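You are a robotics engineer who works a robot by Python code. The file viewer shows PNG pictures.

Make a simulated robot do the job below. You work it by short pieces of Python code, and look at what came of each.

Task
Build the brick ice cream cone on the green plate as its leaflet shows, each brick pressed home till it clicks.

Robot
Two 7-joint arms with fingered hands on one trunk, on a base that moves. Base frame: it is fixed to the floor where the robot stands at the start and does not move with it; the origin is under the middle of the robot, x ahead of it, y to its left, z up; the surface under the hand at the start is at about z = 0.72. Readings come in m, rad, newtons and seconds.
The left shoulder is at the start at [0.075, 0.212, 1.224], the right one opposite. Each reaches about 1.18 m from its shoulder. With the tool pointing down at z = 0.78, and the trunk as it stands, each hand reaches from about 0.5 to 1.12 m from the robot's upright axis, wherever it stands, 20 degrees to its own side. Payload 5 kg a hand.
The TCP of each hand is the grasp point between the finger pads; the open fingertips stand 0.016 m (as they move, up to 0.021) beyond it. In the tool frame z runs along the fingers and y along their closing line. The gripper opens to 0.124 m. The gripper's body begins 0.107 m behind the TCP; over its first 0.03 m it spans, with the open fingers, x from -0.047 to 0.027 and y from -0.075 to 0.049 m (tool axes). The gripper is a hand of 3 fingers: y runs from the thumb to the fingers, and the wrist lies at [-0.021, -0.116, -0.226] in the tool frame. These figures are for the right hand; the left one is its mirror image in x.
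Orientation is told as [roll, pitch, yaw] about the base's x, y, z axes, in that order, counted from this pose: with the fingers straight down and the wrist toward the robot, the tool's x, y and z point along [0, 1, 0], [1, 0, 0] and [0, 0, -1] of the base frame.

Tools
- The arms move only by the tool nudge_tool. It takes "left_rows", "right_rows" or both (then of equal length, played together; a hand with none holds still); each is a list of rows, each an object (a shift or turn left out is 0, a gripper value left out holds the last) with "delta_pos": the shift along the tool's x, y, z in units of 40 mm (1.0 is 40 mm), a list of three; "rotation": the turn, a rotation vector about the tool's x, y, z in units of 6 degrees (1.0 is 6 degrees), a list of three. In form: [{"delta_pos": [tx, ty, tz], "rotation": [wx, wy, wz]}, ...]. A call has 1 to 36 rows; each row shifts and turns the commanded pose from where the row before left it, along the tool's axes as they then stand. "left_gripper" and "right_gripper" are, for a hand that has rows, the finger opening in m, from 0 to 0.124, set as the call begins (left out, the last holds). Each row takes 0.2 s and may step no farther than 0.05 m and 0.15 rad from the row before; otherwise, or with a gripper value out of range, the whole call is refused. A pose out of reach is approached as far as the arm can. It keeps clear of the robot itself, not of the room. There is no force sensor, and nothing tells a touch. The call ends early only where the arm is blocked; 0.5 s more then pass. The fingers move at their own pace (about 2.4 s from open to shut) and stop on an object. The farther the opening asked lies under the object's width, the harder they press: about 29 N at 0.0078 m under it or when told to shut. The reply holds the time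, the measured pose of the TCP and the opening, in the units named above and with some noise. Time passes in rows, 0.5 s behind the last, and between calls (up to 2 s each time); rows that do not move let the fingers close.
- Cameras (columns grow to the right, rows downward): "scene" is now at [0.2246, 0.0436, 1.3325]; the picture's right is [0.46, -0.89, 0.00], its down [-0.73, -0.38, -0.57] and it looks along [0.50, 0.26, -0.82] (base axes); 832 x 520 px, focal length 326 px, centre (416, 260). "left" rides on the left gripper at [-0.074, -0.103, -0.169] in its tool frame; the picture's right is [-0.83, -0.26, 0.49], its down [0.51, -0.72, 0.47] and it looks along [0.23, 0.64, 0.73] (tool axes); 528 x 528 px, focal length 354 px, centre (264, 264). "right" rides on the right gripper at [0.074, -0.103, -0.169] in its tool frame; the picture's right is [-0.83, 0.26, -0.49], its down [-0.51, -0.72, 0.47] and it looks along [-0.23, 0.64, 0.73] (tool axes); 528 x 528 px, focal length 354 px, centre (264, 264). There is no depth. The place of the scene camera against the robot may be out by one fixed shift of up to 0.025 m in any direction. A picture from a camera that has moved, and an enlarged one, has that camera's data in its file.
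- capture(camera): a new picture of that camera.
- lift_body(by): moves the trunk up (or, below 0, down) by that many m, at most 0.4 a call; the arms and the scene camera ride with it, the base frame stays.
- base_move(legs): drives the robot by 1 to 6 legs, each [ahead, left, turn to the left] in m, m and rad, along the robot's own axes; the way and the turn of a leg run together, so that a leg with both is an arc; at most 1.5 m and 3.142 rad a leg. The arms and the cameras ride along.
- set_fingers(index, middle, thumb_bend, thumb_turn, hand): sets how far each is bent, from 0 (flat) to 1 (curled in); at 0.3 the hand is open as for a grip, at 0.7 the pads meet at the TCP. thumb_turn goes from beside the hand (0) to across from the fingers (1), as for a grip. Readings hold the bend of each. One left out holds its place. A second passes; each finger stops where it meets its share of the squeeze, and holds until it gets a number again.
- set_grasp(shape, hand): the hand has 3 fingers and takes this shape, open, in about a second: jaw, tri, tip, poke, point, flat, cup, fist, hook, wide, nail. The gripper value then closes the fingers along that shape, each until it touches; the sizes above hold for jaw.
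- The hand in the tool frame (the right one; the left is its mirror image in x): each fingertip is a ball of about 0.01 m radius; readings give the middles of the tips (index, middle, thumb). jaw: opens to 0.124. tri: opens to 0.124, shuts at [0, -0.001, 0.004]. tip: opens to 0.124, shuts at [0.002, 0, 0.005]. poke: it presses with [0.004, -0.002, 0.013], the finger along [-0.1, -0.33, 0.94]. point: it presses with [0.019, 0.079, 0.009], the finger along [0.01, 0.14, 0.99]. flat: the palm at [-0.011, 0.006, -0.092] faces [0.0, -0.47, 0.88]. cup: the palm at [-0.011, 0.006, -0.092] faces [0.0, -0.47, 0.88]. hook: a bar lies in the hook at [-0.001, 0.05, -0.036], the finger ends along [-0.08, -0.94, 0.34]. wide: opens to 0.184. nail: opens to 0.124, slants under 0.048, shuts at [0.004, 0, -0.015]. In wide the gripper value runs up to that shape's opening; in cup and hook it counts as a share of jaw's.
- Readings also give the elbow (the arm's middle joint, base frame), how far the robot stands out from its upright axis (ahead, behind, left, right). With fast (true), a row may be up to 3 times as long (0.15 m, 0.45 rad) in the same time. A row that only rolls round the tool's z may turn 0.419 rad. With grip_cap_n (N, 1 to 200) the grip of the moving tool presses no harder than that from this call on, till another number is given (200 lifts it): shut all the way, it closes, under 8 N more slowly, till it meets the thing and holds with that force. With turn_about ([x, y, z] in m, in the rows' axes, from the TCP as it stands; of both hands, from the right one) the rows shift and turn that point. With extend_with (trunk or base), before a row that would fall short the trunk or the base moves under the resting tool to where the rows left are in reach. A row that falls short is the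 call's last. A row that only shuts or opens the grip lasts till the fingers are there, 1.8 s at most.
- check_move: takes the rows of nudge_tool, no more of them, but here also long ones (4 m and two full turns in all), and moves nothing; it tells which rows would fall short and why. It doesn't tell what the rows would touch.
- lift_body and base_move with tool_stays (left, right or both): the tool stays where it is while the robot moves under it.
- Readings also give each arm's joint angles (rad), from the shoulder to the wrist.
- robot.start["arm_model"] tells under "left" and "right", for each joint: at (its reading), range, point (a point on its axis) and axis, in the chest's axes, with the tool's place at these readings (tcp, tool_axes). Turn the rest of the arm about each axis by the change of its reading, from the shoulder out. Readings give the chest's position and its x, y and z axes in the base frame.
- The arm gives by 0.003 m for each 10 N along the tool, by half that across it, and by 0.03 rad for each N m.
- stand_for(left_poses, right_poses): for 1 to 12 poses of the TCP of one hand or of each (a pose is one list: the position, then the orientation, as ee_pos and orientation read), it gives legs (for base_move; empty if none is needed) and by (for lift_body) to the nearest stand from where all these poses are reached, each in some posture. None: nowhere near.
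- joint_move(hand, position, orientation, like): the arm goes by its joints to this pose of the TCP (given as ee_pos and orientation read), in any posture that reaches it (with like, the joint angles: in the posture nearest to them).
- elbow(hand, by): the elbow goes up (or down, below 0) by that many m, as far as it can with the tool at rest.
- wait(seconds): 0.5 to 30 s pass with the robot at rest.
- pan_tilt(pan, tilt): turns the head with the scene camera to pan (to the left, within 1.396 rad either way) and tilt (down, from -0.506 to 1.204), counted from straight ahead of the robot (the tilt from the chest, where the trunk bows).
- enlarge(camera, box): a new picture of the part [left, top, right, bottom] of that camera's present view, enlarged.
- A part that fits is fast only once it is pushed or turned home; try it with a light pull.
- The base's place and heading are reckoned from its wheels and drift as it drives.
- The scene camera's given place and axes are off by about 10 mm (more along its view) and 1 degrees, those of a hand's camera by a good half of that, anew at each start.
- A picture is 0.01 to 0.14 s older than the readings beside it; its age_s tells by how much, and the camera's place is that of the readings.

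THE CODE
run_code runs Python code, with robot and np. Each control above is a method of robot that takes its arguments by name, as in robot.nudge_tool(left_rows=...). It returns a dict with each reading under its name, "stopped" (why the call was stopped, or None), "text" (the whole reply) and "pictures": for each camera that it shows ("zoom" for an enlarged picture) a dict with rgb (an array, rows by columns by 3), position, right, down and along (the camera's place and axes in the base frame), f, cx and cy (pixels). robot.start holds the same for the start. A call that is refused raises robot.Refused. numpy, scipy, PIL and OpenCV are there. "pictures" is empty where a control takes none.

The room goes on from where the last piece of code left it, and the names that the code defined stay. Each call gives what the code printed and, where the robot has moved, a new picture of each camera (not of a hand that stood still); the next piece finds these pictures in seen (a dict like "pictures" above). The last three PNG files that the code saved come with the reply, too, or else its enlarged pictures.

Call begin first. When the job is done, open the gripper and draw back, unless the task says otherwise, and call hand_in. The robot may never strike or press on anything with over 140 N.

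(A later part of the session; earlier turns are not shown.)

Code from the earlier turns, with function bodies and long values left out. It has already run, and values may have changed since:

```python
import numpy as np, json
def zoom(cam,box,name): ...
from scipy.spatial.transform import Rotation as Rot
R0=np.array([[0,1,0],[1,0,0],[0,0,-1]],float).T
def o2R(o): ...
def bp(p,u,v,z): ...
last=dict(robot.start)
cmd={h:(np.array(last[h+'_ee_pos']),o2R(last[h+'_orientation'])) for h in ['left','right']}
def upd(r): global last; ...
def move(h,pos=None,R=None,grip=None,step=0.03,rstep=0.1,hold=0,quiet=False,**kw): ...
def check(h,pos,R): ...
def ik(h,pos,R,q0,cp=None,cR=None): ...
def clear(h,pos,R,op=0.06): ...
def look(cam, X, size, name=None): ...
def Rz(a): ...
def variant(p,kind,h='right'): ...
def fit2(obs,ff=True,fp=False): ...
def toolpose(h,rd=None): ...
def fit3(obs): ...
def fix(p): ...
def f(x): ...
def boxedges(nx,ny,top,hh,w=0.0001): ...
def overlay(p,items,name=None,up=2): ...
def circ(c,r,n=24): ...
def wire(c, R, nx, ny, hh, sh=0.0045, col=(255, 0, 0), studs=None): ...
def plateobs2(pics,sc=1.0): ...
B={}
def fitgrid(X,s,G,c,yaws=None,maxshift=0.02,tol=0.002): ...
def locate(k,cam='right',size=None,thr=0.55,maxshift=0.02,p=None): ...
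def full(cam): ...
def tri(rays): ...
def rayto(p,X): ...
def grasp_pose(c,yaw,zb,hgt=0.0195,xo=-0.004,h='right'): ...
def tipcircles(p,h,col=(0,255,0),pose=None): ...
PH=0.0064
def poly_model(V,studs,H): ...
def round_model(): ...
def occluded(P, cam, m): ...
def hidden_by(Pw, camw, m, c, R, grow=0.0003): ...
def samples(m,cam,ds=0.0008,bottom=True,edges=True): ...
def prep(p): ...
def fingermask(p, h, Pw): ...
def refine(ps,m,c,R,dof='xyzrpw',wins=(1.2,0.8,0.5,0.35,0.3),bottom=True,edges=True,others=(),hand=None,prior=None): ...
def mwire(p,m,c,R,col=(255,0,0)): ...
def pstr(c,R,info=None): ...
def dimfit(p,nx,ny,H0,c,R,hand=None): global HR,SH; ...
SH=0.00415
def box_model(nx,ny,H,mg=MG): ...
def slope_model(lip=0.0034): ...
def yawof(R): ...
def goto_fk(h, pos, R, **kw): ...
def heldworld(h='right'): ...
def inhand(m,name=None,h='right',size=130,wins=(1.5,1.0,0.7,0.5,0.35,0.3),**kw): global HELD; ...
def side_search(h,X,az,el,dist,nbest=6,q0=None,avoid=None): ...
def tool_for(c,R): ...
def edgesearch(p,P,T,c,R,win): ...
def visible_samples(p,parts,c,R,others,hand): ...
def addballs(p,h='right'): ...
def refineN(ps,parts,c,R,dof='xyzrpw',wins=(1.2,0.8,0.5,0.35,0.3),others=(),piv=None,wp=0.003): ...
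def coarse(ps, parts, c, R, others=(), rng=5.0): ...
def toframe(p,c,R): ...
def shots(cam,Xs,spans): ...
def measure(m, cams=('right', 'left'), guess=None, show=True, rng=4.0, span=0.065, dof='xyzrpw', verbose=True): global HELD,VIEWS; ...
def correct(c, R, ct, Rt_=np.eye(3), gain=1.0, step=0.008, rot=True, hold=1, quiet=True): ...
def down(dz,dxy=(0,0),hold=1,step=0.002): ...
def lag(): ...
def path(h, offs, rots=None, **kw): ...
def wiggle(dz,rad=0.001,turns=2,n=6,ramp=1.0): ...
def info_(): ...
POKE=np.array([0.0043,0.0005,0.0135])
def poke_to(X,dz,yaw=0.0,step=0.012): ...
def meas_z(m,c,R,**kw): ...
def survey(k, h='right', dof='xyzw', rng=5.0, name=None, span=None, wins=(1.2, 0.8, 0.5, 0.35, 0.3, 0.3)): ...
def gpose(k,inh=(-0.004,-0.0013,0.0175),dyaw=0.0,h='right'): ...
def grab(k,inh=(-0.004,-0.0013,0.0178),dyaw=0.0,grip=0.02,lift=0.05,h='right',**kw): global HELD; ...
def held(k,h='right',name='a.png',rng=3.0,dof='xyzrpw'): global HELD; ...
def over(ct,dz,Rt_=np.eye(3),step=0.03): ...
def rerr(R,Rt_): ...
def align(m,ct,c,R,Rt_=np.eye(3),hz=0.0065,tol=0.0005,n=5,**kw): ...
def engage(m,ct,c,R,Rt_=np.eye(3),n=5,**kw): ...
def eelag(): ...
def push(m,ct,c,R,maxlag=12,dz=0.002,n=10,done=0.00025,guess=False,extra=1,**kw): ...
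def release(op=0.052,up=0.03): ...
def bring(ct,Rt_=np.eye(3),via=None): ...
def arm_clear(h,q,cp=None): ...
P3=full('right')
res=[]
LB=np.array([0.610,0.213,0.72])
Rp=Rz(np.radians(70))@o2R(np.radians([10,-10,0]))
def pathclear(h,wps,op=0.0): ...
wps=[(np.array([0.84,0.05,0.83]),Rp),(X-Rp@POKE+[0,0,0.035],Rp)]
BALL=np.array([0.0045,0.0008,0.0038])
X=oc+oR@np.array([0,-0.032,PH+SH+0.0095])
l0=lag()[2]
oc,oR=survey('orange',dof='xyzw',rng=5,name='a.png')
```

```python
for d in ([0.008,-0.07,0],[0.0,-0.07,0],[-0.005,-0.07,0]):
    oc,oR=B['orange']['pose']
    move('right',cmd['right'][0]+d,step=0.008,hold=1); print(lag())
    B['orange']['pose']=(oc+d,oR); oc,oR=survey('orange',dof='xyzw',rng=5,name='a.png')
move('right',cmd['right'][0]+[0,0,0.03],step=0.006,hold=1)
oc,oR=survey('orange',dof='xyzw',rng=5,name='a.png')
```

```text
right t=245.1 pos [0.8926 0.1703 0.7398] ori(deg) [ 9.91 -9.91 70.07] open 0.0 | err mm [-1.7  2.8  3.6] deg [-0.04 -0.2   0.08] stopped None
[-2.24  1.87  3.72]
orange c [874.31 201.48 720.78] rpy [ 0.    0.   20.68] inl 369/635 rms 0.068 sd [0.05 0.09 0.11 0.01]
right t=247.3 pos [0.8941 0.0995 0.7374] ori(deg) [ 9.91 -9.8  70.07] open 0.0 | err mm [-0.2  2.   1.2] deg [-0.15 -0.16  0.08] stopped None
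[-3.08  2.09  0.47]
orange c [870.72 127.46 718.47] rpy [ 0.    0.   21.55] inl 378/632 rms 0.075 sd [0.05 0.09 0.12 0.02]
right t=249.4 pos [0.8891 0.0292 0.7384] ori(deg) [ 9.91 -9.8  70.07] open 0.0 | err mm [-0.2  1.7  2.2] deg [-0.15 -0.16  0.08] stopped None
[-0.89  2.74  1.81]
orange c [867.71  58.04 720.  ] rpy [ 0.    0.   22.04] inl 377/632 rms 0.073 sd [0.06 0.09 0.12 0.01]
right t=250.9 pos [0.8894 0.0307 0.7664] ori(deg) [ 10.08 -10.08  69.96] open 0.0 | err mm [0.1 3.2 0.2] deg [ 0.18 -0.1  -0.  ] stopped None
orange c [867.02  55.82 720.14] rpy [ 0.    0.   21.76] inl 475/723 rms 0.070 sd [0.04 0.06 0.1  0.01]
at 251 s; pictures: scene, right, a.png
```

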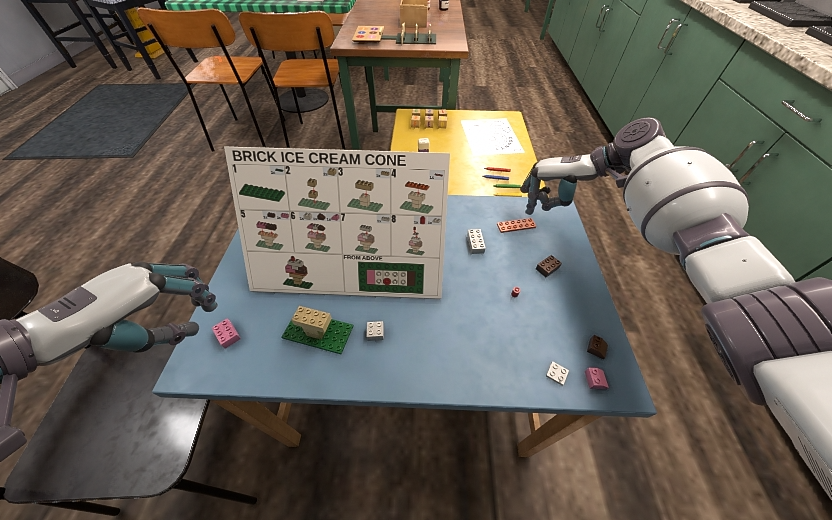

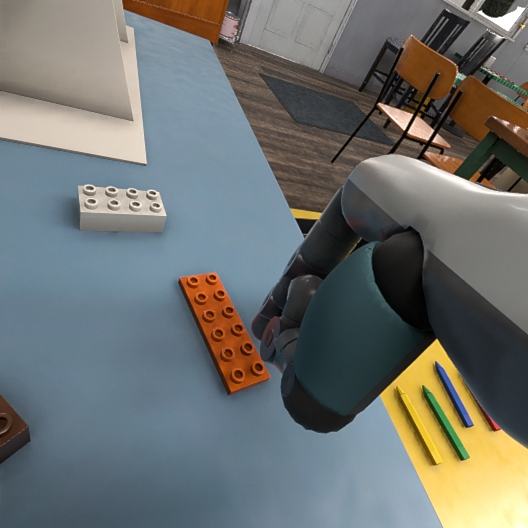

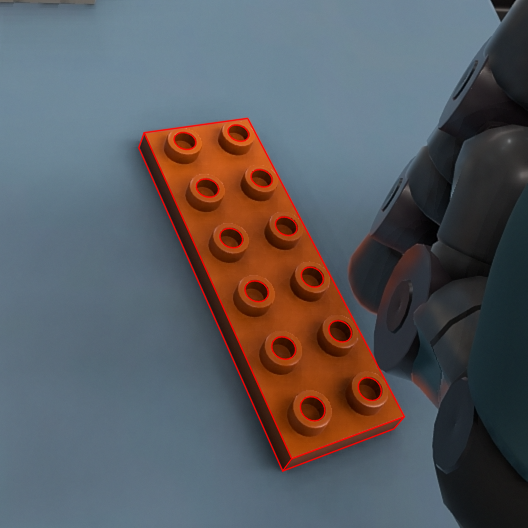

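```python
oc,oR=B['orange']['pose']; Rn=o2R([0,0,yawof(oR)])
move('right',cmd['right'][0]+[0,0,0.03],quiet=True)
pathclear('right',[(oc+[0,0,0.08],Rn),(oc+[0,0,0.0],Rn)],0.04)
move('right',oc+[0,0,0.08],Rn)
upd(robot.set_grasp(shape='nail',hand='right')); print(last['right_opening'],last['right_fingertips'])
for g in (0.05,0.03,0.02,0.042):
    move('right',grip=g,hold=4,quiet=True); print(g,last['right_opening'],last['right_fingertips'],last['right_bend'])
p=fix(look('right',toolpose('right')[0],220)); overlay(p,[tipcircles(p,'right')],'a.png',up=1)
p=zoom('scene',[450,130,610,250],'b.png')
```

```text
[0.867 0.056 0.8  ] hand 0.116 arm 0.185 ikerr 0.00 mg 0.76
[0.867 0.056 0.72 ] hand 0.114 arm 0.180 ikerr 0.00 mg 0.81
right t=254.3 pos [0.8646 0.0573 0.8003] ori(deg) [ 0.06 -0.34 21.72] open 0.0 | err mm [-2.4  1.5  0.2] deg [ 0.18 -0.3  -0.04] stopped None
0.111 [[0.0008, 0.0701, 0.003], [-0.0125, -0.004, -0.0558], [0.0, -0.069, 0.0025]]
0.05 0.0507 [[0.0028, 0.035, -0.0133], [-0.0138, -0.0043, -0.0567], [0.0036, -0.0362, -0.0151]] [0.62, 0.93, 0.43, 1.0]
0.03 0.0306 [[0.0038, 0.0247, -0.0147], [-0.013, -0.0049, -0.0559], [0.0028, -0.0264, -0.0173]] [0.71, 0.93, 0.5, 1.0]
0.02 0.0201 [[0.0054, 0.0194, -0.0136], [-0.0131, -0.0042, -0.0567], [0.0029, -0.0211, -0.0159]] [0.72, 0.93, 0.5, 1.0]
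0.042 0.0412 [[0.0036, 0.0298, -0.0146], [-0.0131, -0.0042, -0.0567], [0.0039, -0.0315, -0.0162]] [0.67, 0.93, 0.48, 1.0]
at 263 s; pictures: scene, right, a.png, b.png
```

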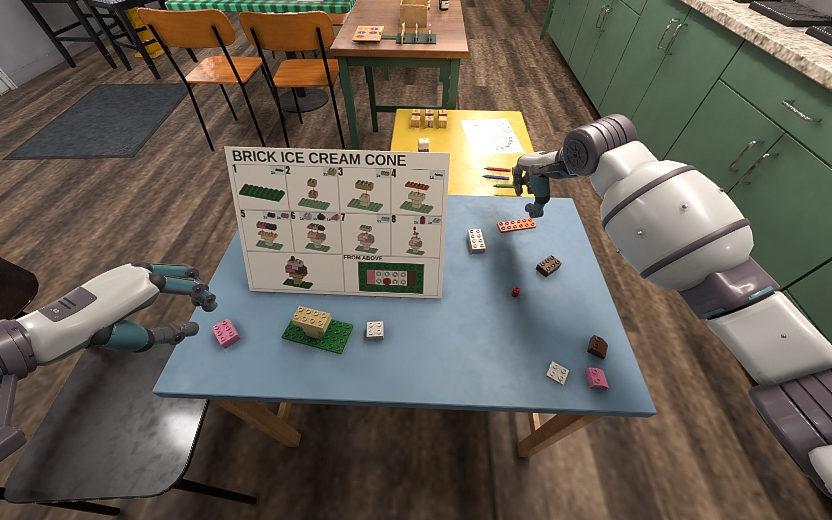

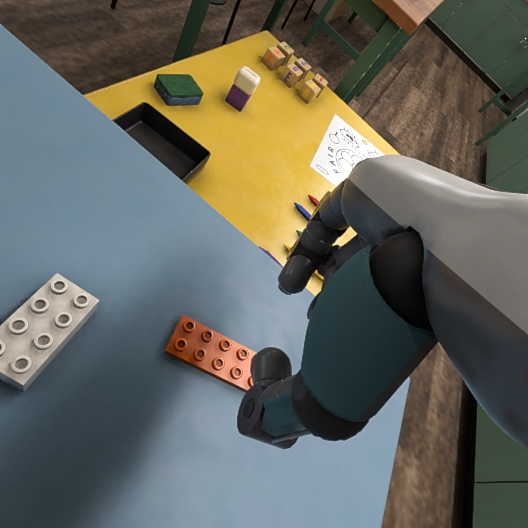

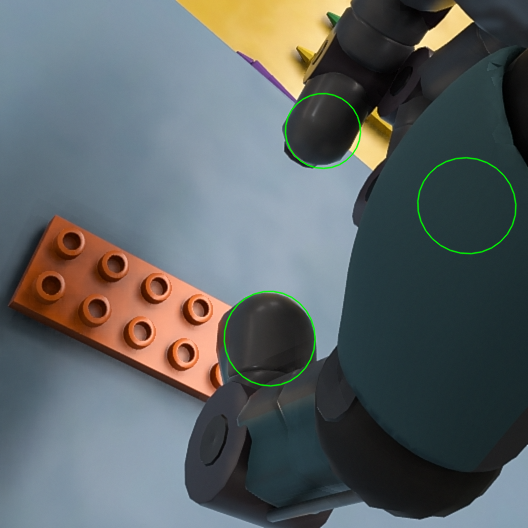

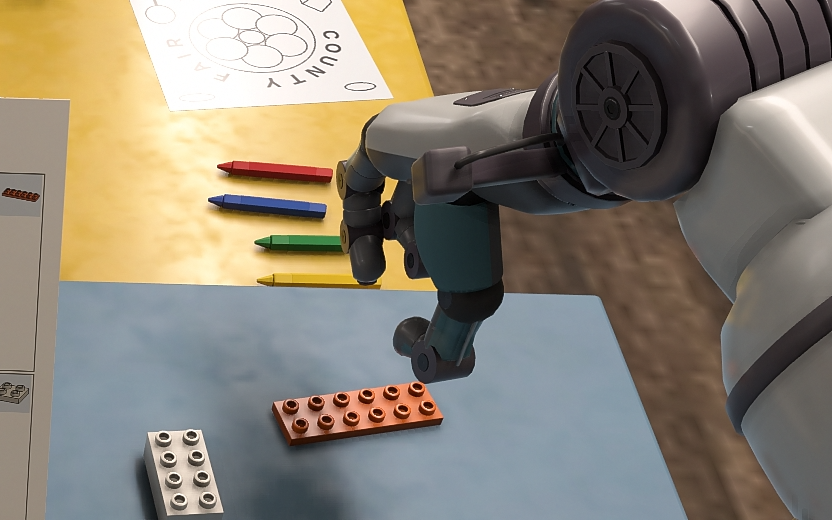

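```python
NAIL=np.array([0.0035,-0.0012,0.0])
def npose(k,zoff):
    c,R=B[k]['pose']; Rt=o2R([0,0,yawof(R)]); return c-Rt@NAIL+[0,0,zoff],Rt
goto_fk('right',*npose('orange',0.02),step=0.012,hold=1); survey('orange',rng=6)
goto_fk('right',*npose('orange',0.004),step=0.005,hold=1); survey('orange',rng=3)
goto_fk('right',*npose('orange',0.001),step=0.005,hold=1); survey('orange',rng=3,name='a.png')
def touchdown(dz=0.001,n=12,thr=1.6,h='right'):
    z0=last[h+'_ee_pos'][2]-cmd[h][0][2]; base=[]
    for i in range(n):
        move(h,cmd[h][0]-[0,0,dz],hold=1,quiet=True); l=(last[h+'_ee_pos'][2]-cmd[h][0][2])*1000; lf=(toolpose(h)[0][2]-cmd[h][0][2])*1000
        print('  z %.4f lag ee %.1f fk %.1f'%(cmd[h][0][2],l,lf),last[h+'_fingertips'][0],last[h+'_fingertips'][2]); base.append((l+lf)/2)
        if len(base)>1 and base[-1]-min(base)>thr: return True
    return False
print(touchdown())
oc,oR=survey('orange',rng=3,name='b.png'); pt,Rt=toolpose('right'); print((Rt.T@(oc-pt)*1000).round(1))
p=zoom('scene',[480,180,570,250],'c.png')
```

```text
right t=264.8 pos [0.8685 0.0527 0.7402] ori(deg) [ 0.11  0.23 21.77] open 0.0414 | err mm [-3.2  2.7 -1.3] deg [0.15 0.   0.07] stopped None
orange c [865.78  56.71 719.46] rpy [ 0.    0.   21.99] inl 341/501 rms 0.073 sd [0.1  0.02 0.15 0.01]
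right t=266.0 pos [0.8675 0.0552 0.7244] ori(deg) [-0.    0.23 21.77] open 0.0414 | err mm [-3.6  3.5 -0.8] deg [ 0.03  0.2  -0.21] stopped None
orange c [866.15  57.83 719.24] rpy [ 0.  0. 22.] inl 319/448 rms 0.076 sd [0.11 0.02 0.15 0.02]
right t=266.6 pos [0.8689 0.0549 0.7221] ori(deg) [-0.06 -0.34 22.29] open 0.0414 | err mm [-2.5  3.4 -0.8] deg [ 0.17 -0.11  0.08] stopped None
orange c [866.38  58.11 719.89] rpy [ 0.    0.   22.02] inl 322/446 rms 0.078 sd [0.11 0.02 0.15 0.02]
  z 0.7219 lag ee -1.0 fk -2.2 [0.0036, 0.0298, -0.0146] [0.0039, -0.0315, -0.0162]
  z 0.7209 lag ee -1.1 fk -2.6 [0.0036, 0.0298, -0.0146] [0.0039, -0.0315, -0.0162]
  z 0.7199 lag ee -0.4 fk -2.1 [0.0036, 0.0298, -0.0146] [0.0039, -0.0315, -0.0162]
  z 0.7189 lag ee 0.5 fk -1.1 [0.0036, 0.0298, -0.0146] [0.0039, -0.0315, -0.0162]
  z 0.7179 lag ee -0.8 fk -0.3 [0.0036, 0.0298, -0.0146] [0.0039, -0.0315, -0.0162]
  z 0.7169 lag ee -1.4 fk -1.5 [0.0036, 0.0298, -0.0146] [0.0039, -0.0315, -0.0162]
  z 0.7159 lag ee -0.8 fk -0.8 [0.0036, 0.0298, -0.0146] [0.0039, -0.0315, -0.0162]
  z 0.7149 lag ee 0.8 fk -0.9 [0.004, 0.0316, -0.0144] [0.0039, -0.0315, -0.0162]
True
orange c [865.9   57.01 719.09] rpy [ 0.    0.   22.07] inl 319/456 rms 0.077 sd [0.12 0.02 0.16 0.02]
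[ 4.3 -1.8 -5.1]
at 271 s; pictures: scene, right, a.png, b.png, c.png
```

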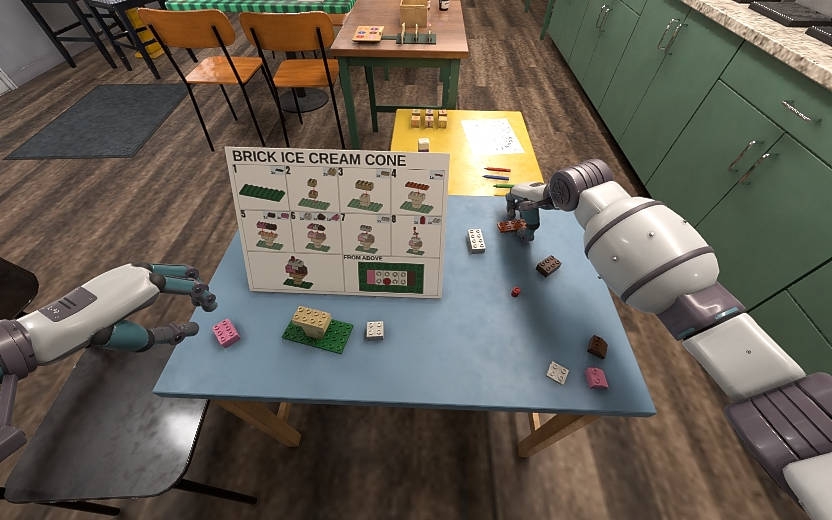

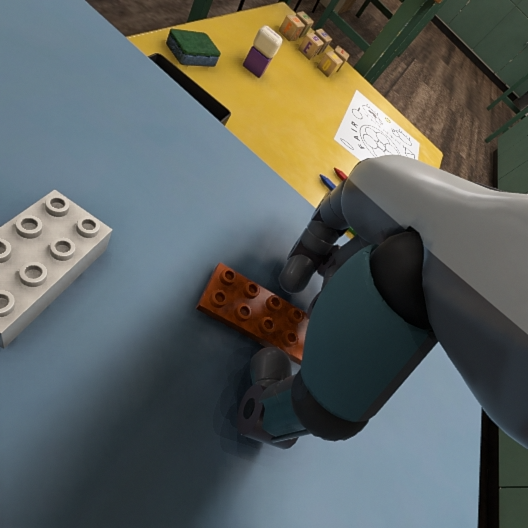

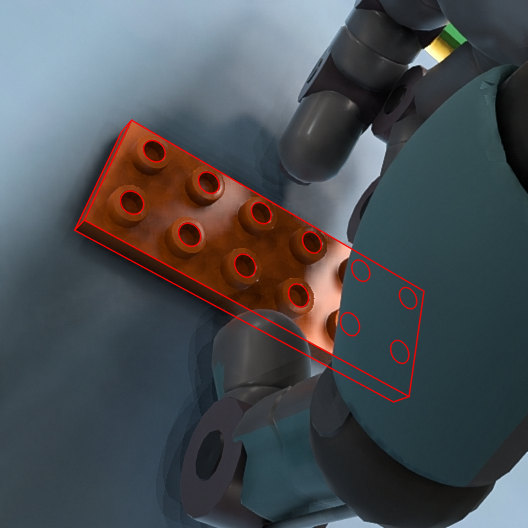

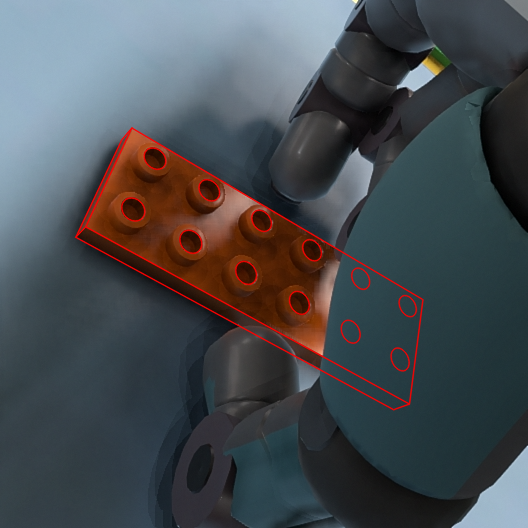

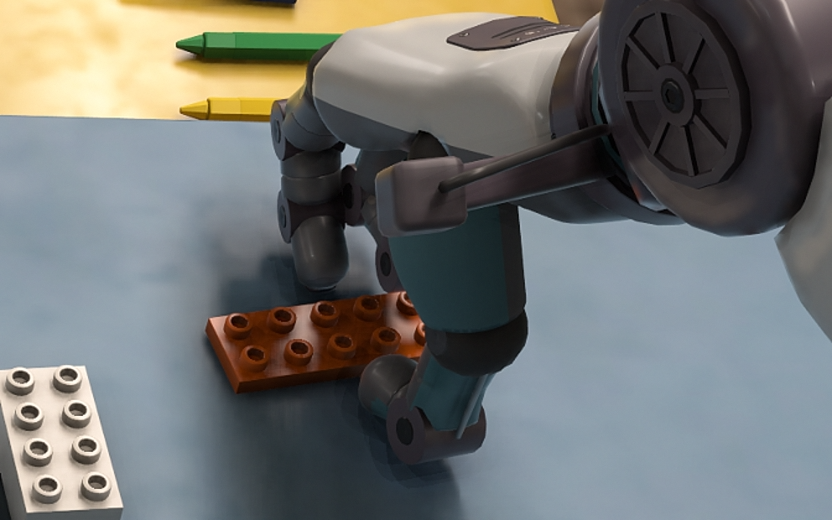

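```python
move('right',cmd['right'][0]-[0,0,0.0008],hold=1)
oc,oR=survey('orange',rng=3); pt,Rt=toolpose('right'); print((Rt.T@(oc-pt)*1000).round(1)); HELD=(Rt.T@(oc-pt),Rt.T@oR)
move('right',grip=0.0,hold=4,grip_cap_n=5); print(last['right_fingertips'])
held('orange',name='b.png',rng=5)
move('right',cmd['right'][0]+[0,0,0.032],step=0.008,hold=1); print(last['right_fingertips'])
held('orange',rng=5)
p=zoom('scene',[480,165,570,235],'c.png')
```

```text
right t=271.8 pos [0.8698 0.0553 0.7155] ori(deg) [ 0.   -0.69 22.35] open 0.0423 | err mm [-1.6  3.8  1.4] deg [ 0.35 -0.41  0.14] stopped None
orange c [867.03  56.39 720.27] rpy [ 0.    0.   21.99] inl 317/456 rms 0.079 sd [0.12 0.02 0.16 0.03]
[ 4.3 -1.9 -5.2]
right t=274.0 pos [0.8694 0.0552 0.7152] ori(deg) [ 0.   -0.46 22.35] open 0.0266 | err mm [-2.   3.7  1.1] deg [ 0.26 -0.2   0.14] stopped None
[[0.0057, 0.0225, -0.0145], [-0.0127, -0.0037, -0.0681], [0.0035, -0.0241, -0.0166]]
in hand c [ 4.15 -1.74 -5.48] rpy [-0.5  -0.13 -0.26] inl 337/431 rms 0.066 sd [0.1  0.02 0.13 0.05 0.05 0.03]
right t=275.5 pos [0.8696 0.0529 0.7446] ori(deg) [-0.11 -0.46 22.35] open 0.0261 | err mm [-1.8  1.4 -1.5] deg [ 0.16 -0.24  0.14] stopped None
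[[0.0057, 0.0225, -0.0145], [-0.0127, -0.0037, -0.0681], [0.0035, -0.0241, -0.0166]]
in hand c [ 3.44 -1.56 -3.52] rpy [-6.75 -1.06  0.07] inl 292/435 rms 0.074 sd [0.13 0.03 0.17 0.07 0.07 0.04]
at 275 s; pictures: scene, right, b.png, a.png, c.png
```

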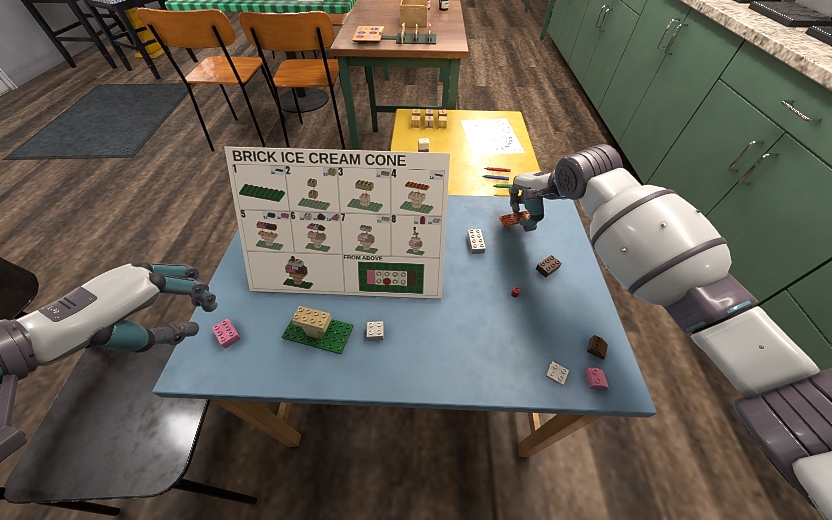

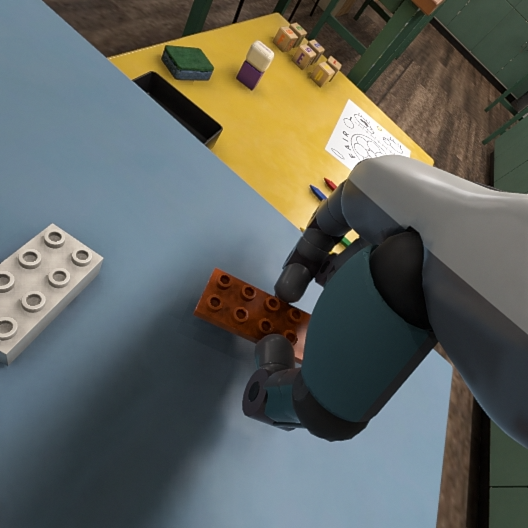

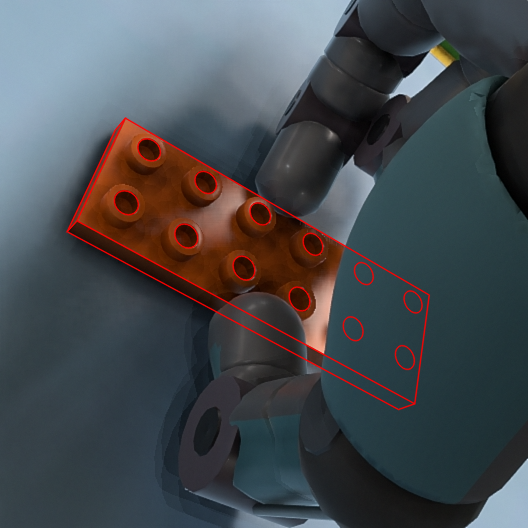

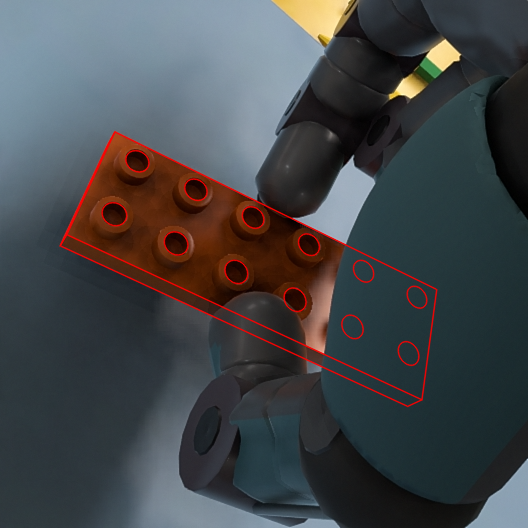

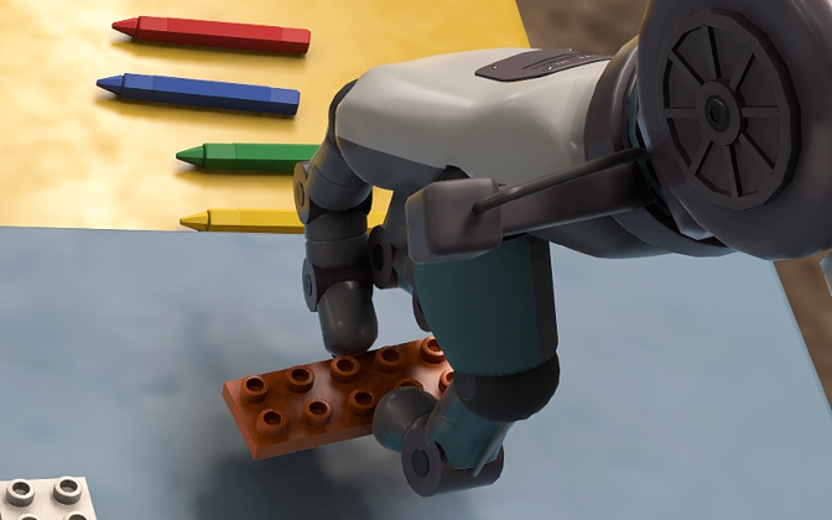

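```python
for i in range(3):
    upd(robot.wait(seconds=1.5)); print(last['right_fingertips']); held('orange',rng=2)
p=zoom('scene',[480,175,570,245],'c.png')
```

```text
[[0.0057, 0.0225, -0.0145], [-0.0127, -0.0037, -0.0681], [0.0035, -0.0241, -0.0166]]
in hand c [ 3.45 -1.59 -3.55] rpy [-6.72 -0.99  0.12] inl 312/435 rms 0.071 sd [0.11 0.03 0.14 0.06 0.06 0.04]
[[0.0057, 0.0225, -0.0145], [-0.0127, -0.0037, -0.0681], [0.0035, -0.0241, -0.0166]]
in hand c [ 3.45 -1.61 -3.57] rpy [-6.74 -0.98  0.11] inl 314/435 rms 0.071 sd [0.11 0.03 0.15 0.06 0.06 0.04]
[[0.0057, 0.0225, -0.0145], [-0.0127, -0.0037, -0.0681], [0.0035, -0.0241, -0.0166]]
in hand c [ 3.35 -1.56 -3.49] rpy [-7.01 -1.12 -0.09] inl 317/435 rms 0.073 sd [0.12 0.03 0.16 0.06 0.06 0.04]
at 280 s; pictures: scene, a.png, c.png
```

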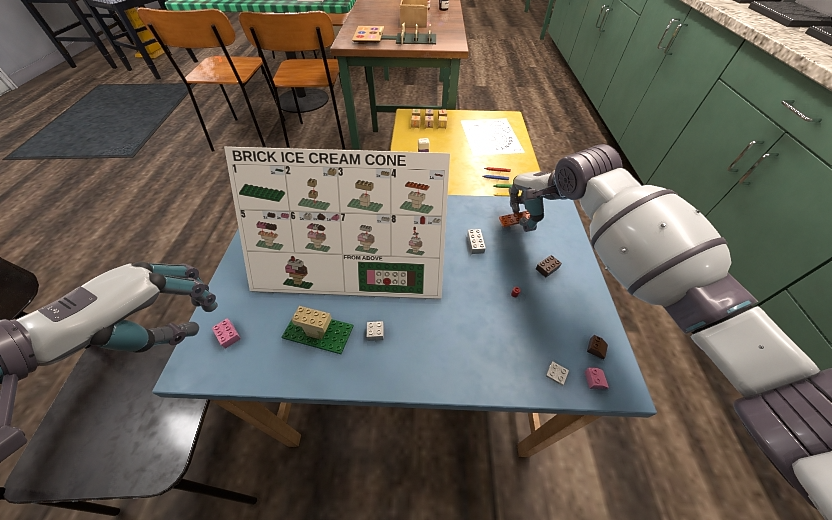

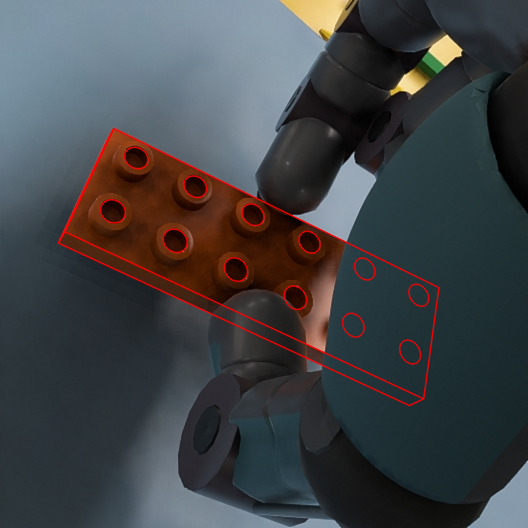

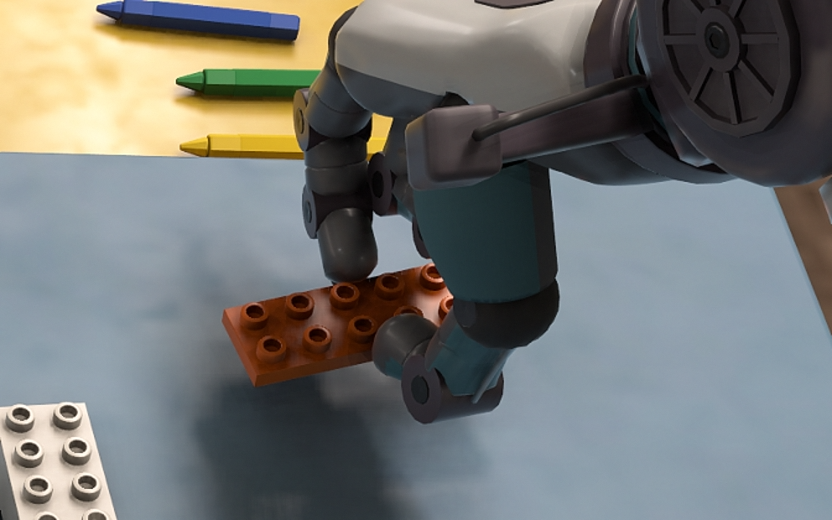

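```python
Ro=o2R(np.radians([0,0,5])); dest=np.array([0.535,0.125,0.72])
pathclear('right',[(np.array([0.80,0.05,0.775]),cmd['right'][1]),(np.array([0.60,0.06,0.775]),Ro),(dest+[0,0,0.05],Ro),(dest,Ro)],0.04)
move('right',cmd['right'][0]+[0,0,0.024],step=0.008,quiet=True)
move('right',[0.60,0.06,0.772],Ro,step=0.012,quiet=True); held('orange',rng=3)
print(check('right',dest,Ro))
move('right',dest+[0,0,0.03],Ro,step=0.012,hold=1); held('orange',rng=3)
```

```text
[0.8   0.05  0.775] hand 0.118 arm 0.185 ikerr 0.00 mg 0.84
[0.6   0.06  0.775] hand 0.125 arm 0.196 ikerr 0.00 mg 0.35
[0.535 0.125 0.77 ] hand 0.085 arm 0.256 ikerr 0.00 mg 0.25
[0.535 0.125 0.72 ] hand 0.069 arm 0.243 ikerr 0.00 mg 0.26
in hand c [ 3.51 -1.75 -3.54] rpy [-8.2  -1.07  0.27] inl 301/399 rms 0.071 sd [0.11 0.04 0.15 0.06 0.06 0.04]
every row is in reach
right fingertips at the last pose, as now bent (base frame): [[0.554, 0.134, 0.735], [0.531, 0.114, 0.788], [0.509, 0.128, 0.737]]
right t=288.3 pos [0.5332 0.1279 0.75  ] ori(deg) [0.34 0.23 5.21] open 0.0261 | err mm [-1.8  2.9  0. ] deg [0.32 0.26 0.21] stopped None
in hand c [ 3.4  -1.73 -3.48] rpy [-9.26 -1.03  0.18] inl 280/400 rms 0.071 sd [0.11 0.04 0.16 0.07 0.07 0.04]
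at 288 s; pictures: scene, right, a.png
```

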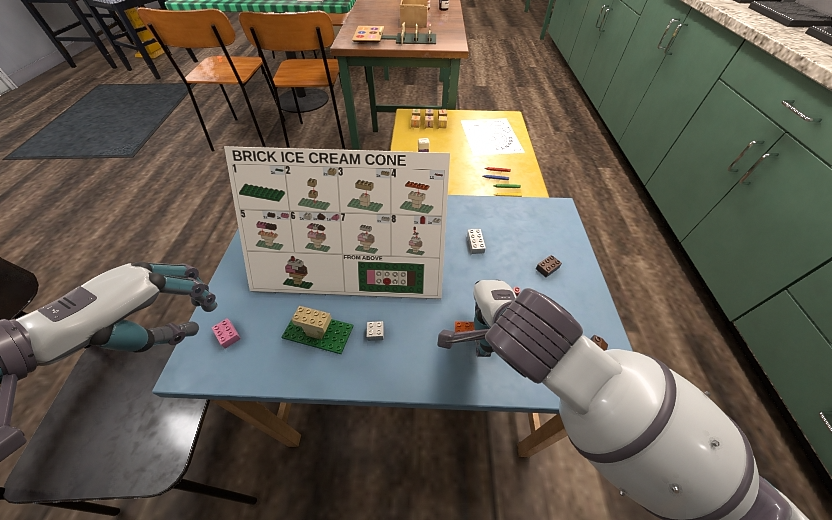

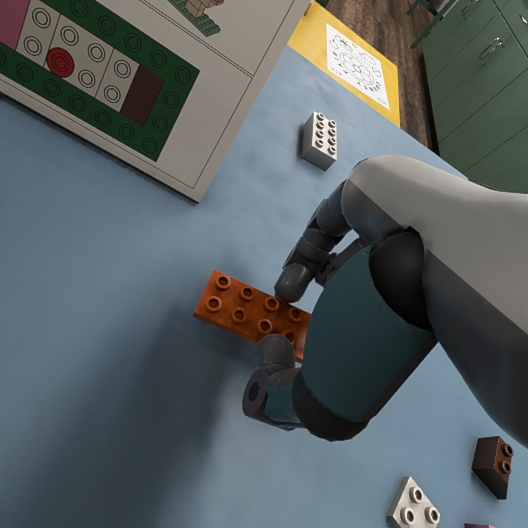

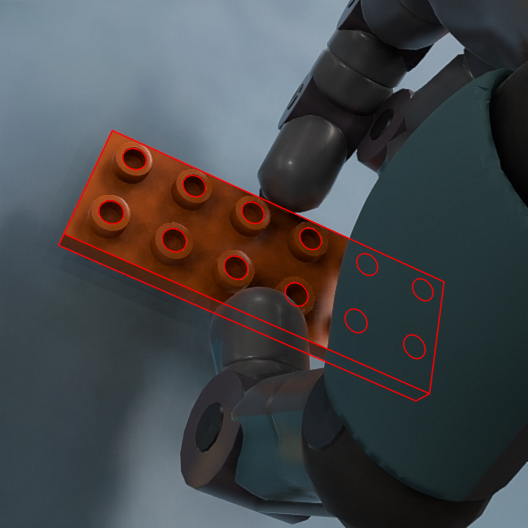

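```python
move('right',dest+[0,0,0.004],step=0.005,hold=1); held('orange',rng=4)
for i in range(8):
    move('right',cmd['right'][0]-[0,0,0.0015],hold=1,quiet=True); held('orange',rng=3); e=Rot.from_matrix(R0@HELD[1]).as_euler('xyz',degrees=True); print('   ',cmd['right'][0][2].round(4),round(eelag(),1))
    if abs(e[0])<1.0: break
B['orange']['pose']=heldworld()
move('right',grip=0.044,hold=4,quiet=True); move('right',cmd['right'][0]+[0,0,0.03],step=0.008,hold=1)
survey('orange',name='a.png')
```

```text
right t=289.8 pos [0.5344 0.1277 0.7232] ori(deg) [0.23 0.06 5.04] open 0.0261 | err mm [-0.6  2.7 -0.8] deg [0.22 0.08 0.04] stopped None
in hand c [ 3.6  -1.83 -3.8 ] rpy [-8.44 -1.52  0.41] inl 289/398 rms 0.057 sd [0.1  0.04 0.14 0.06 0.05 0.03]
in hand c [ 3.74 -1.85 -3.97] rpy [-6.64 -1.52  0.43] inl 316/435 rms 0.058 sd [0.08 0.03 0.12 0.04 0.04 0.03]
    0.7225 -0.4
in hand c [ 3.75 -1.73 -3.84] rpy [-5.37 -1.54  0.52] inl 318/436 rms 0.060 sd [0.08 0.03 0.12 0.04 0.05 0.03]
    0.721 -0.5
in hand c [ 3.88 -1.8  -3.97] rpy [-3.99 -1.45  0.35] inl 341/435 rms 0.061 sd [0.09 0.03 0.13 0.04 0.04 0.03]
    0.7195 -0.3
in hand c [ 3.96 -1.79 -3.85] rpy [-2.43 -0.91  0.57] inl 358/436 rms 0.062 sd [0.09 0.03 0.13 0.04 0.04 0.03]
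    0.718 -1.7
in hand c [ 4.04 -1.75 -3.69] rpy [-1.07 -0.74  0.71] inl 344/434 rms 0.066 sd [0.1  0.03 0.13 0.04 0.05 0.03]
    0.7165 -0.8
in hand c [ 4.02 -1.67 -3.89] rpy [-0.73 -0.52  0.72] inl 347/434 rms 0.069 sd [0.11 0.04 0.15 0.05 0.05 0.03]
    0.715 0.2
right t=296.9 pos [0.5327 0.1265 0.7442] ori(deg) [0.34 0.06 5.21] open 0.0437 | err mm [-2.3  1.5 -0.8] deg [0.34 0.09 0.21] stopped None
orange c [530.53 132.69 719.84] rpy [-0.39 -0.57  5.9 ] inl 392/514 rms 0.060 sd [0.06 0.02 0.1  0.01]
at 297 s; pictures: scene, right, a.png
```

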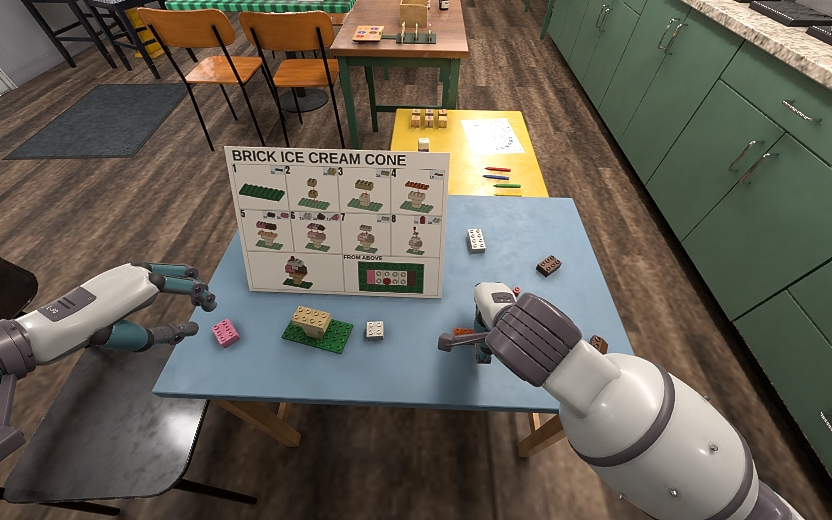

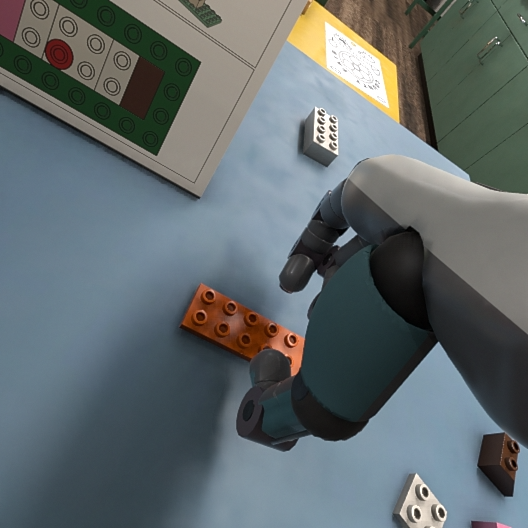

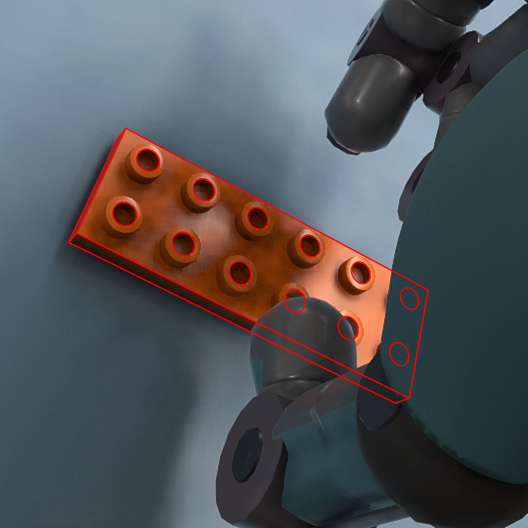

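```python
B['orange']['pose']=(B['orange']['pose'][0],Rz(yawof(B['orange']['pose'][1])))
move('right',[0.58,0.05,0.83],[0,0,30],quiet=True)
upd(robot.set_grasp(shape='jaw',hand='right')); move('right',grip=0.052,hold=2,grip_cap_n=200,quiet=True)
B['white24']['pose']=(np.array([0.784,0.155,0.72]),Rz(np.radians(105.05)))
inh=(-0.001,-0.0016,0.0178)
pos,Rt=gpose('white24',inh)
wps=[(np.array([0.74,0.05,0.82]),Rt),(pos+[0,0,0.035],Rt),(pos,Rt)]
pathclear('right',wps,0.052)
move('right',*wps[0]); print(check('right',*wps[1])); print(check('right',*wps[2]))
```

```text
[0.74 0.05 0.82] hand 0.107 arm 0.238 ikerr 0.00 mg 0.43
[0.783 0.156 0.773] hand 0.052 arm 0.138 ikerr 0.00 mg 0.47
[0.783 0.156 0.738] hand 0.054 arm 0.138 ikerr 0.00 mg 0.54
right t=305.7 pos [0.7365 0.0511 0.8193] ori(deg) [ -0.11  -0.23 105.08] open 0.051 | err mm [-3.5  1.1 -0.7] deg [ 0.25 -0.05  0.03] stopped None
every row is in reach
right fingertips at the last pose, as now bent (base frame): [[0.763, 0.191, 0.768], [0.787, 0.197, 0.768], [0.79, 0.122, 0.768]]
every row is in reach
right fingertips at the last pose, as now bent (base frame): [[0.763, 0.191, 0.732], [0.787, 0.197, 0.732], [0.79, 0.122, 0.733]]
at 306 s; pictures: scene, right
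```

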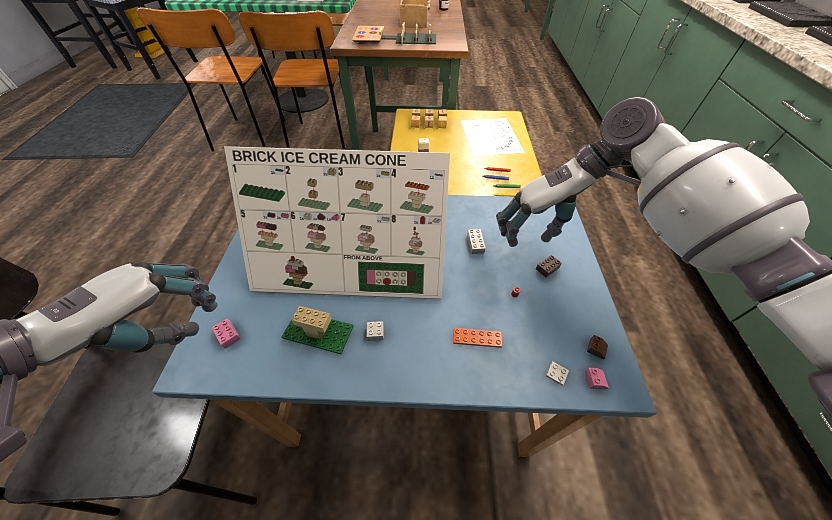

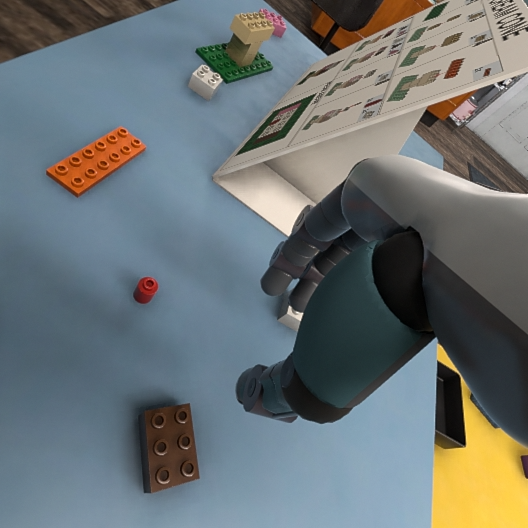

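```python
P4=full('right'); cc=bp(P4,173,444,0.7434); B['brown23']['pose']=(np.r_[cc[:2],0.72],Rz(np.radians(48))); print(cc)
B['brown23']['c']=cc; im=locate('brown23'); B['brown23']['pose']=(np.r_[B['brown23']['c'][:2],0.72],Rz(B['brown23']['yaw'])); survey('brown23',name='b.png')
move('right',*wps[1],step=0.02,hold=1); survey('white24',rng=7,name='c.png')
grab('white24',inh,lift=0.035)
```

```text
[ 0.73895842 -0.01721144  0.7434    ]
brown23 [ 0.7395 -0.017   0.7434] yaw 46.94 n 6 / 6 rms 0.06 score [0.8  0.77 0.82 0.8  0.84 0.86]
brown23 c [739.57 -16.83 720.06] rpy [ 0.    0.   47.01] inl 275/409 rms 0.061 sd [0.03 0.04 0.13 0.02]
right t=307.7 pos [0.781  0.1584 0.7731] ori(deg) [  0.    -0.34 105.08] open 0.051 | err mm [-1.6  2.1  0.3] deg [0.33 0.09 0.03] stopped None
white24 c [783.13 154.   721.79] rpy [  0.     0.   105.45] inl 269/463 rms 0.051 sd [0.03 0.08 0.13 0.01]
white24 c [784.46 153.77 721.64] rpy [  0.     0.   105.28] inl 282/438 rms 0.061 sd [0.04 0.11 0.16 0.02]
white24 c [785.38 152.78 721.97] rpy [  0.     0.   105.31] inl 287/427 rms 0.063 sd [0.04 0.11 0.16 0.02]
before closing, in tool [-0.5 -1.4 18.4]
0.0256 [[0.0086, 0.0211, 0.0054], [-0.016, 0.0228, 0.0051], [-0.0005, -0.0237, 0.0029]]
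in hand c [-0.4  -1.67 18.2 ] rpy [-0.23  0.1   0.62] inl 278/364 rms 0.046 sd [0.02 0.08 0.11 0.03 0.02 0.02]
at 313 s; pictures: scene, right, b.png, c.png, a.png
```

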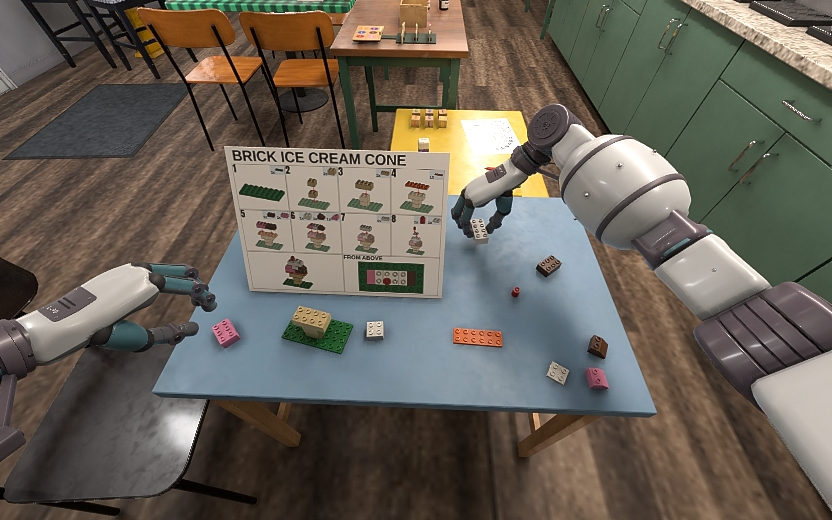

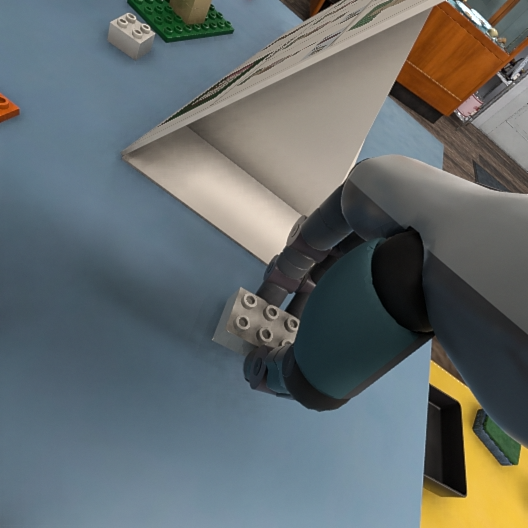

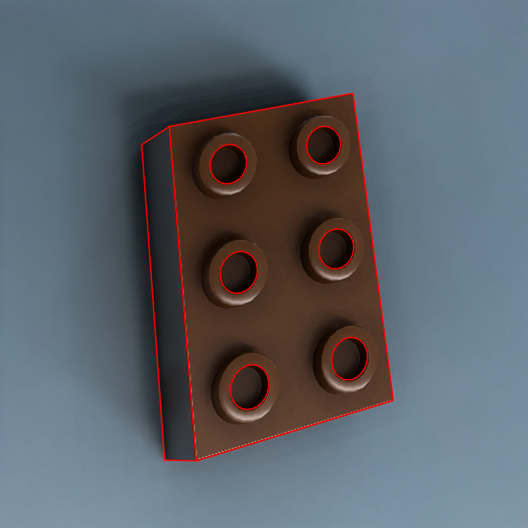

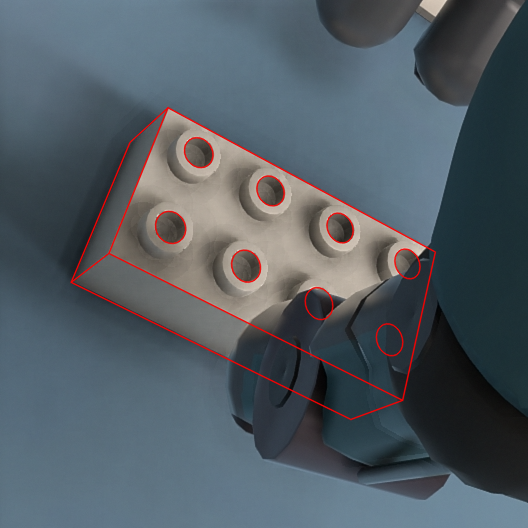

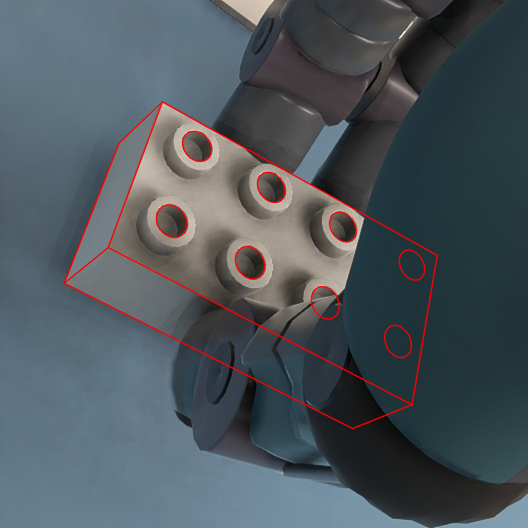

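```python
def putdown(k,xy,yaw,op=0.05,h='right',table=0.72,up=0.04):
    pos,Rt=tool_for(np.r_[xy,table],Rz(yaw))
    move(h,np.r_[pos[:2],cmd[h][0][2]],Rt,step=0.02,quiet=True)
    goto_fk(h,pos+[0,0,0.005],Rt,step=0.008,hold=1,quiet=True)
    ok=touchdown(0.0012,10,1.8,h); B[k]['pose']=(heldworld(h)[0],Rz(yaw))
    move(h,cmd[h][0]+[0,0,0.001],grip=op,hold=4,quiet=True); move(h,cmd[h][0]+[0,0,up],step=0.008,hold=1,quiet=True)
    survey(k,h,name='a.png')
pos,Rt=tool_for(np.array([0.745,0.10,0.755]),Rz(np.radians(20)))
wps=[(np.array([0.76,0.09,0.775]),cmd['right'][1]),(pos,Rt)]
pathclear('right',wps,0.03)
move('right',*wps[0],step=0.02)
putdown('white24',(0.745,0.10),np.radians(20))
```

```text
[0.76  0.09  0.775] hand 0.060 arm 0.153 ikerr 0.00 mg 0.54
[0.746 0.101 0.773] hand 0.083 arm 0.158 ikerr 0.00 mg 0.70
right t=314.4 pos [0.7588 0.0938 0.7762] ori(deg) [ -0.11  -0.23 105.65] open 0.0256 | err mm [-1.2  3.8  1.2] deg [ 0.36 -0.02  0.2 ] stopped None
  z 0.7422 lag ee -0.6 fk -0.6 [0.0086, 0.0211, 0.0054] [-0.0005, -0.0237, 0.0029]
  z 0.7410 lag ee -0.6 fk 0.1 [0.0086, 0.0211, 0.0054] [0.0014, -0.0236, 0.0028]
  z 0.7398 lag ee 0.5 fk 0.5 [0.0091, 0.0203, 0.0046] [0.0014, -0.0236, 0.0028]
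  z 0.7386 lag ee -0.3 fk 0.6 [0.0076, 0.0209, 0.0056] [0.0004, -0.0228, 0.0026]
  z 0.7374 lag ee 0.7 fk 1.1 [0.0076, 0.0209, 0.0056] [0.0004, -0.0228, 0.0026]
  z 0.7362 lag ee 1.6 fk 1.6 [0.0076, 0.0209, 0.0056] [0.0004, -0.0228, 0.0026]
white24 c [745.83  98.59 721.17] rpy [ 0.    0.   18.98] inl 327/485 rms 0.058 sd [0.08 0.02 0.13 0.01]
at 327 s; pictures: scene, right, a.png
```

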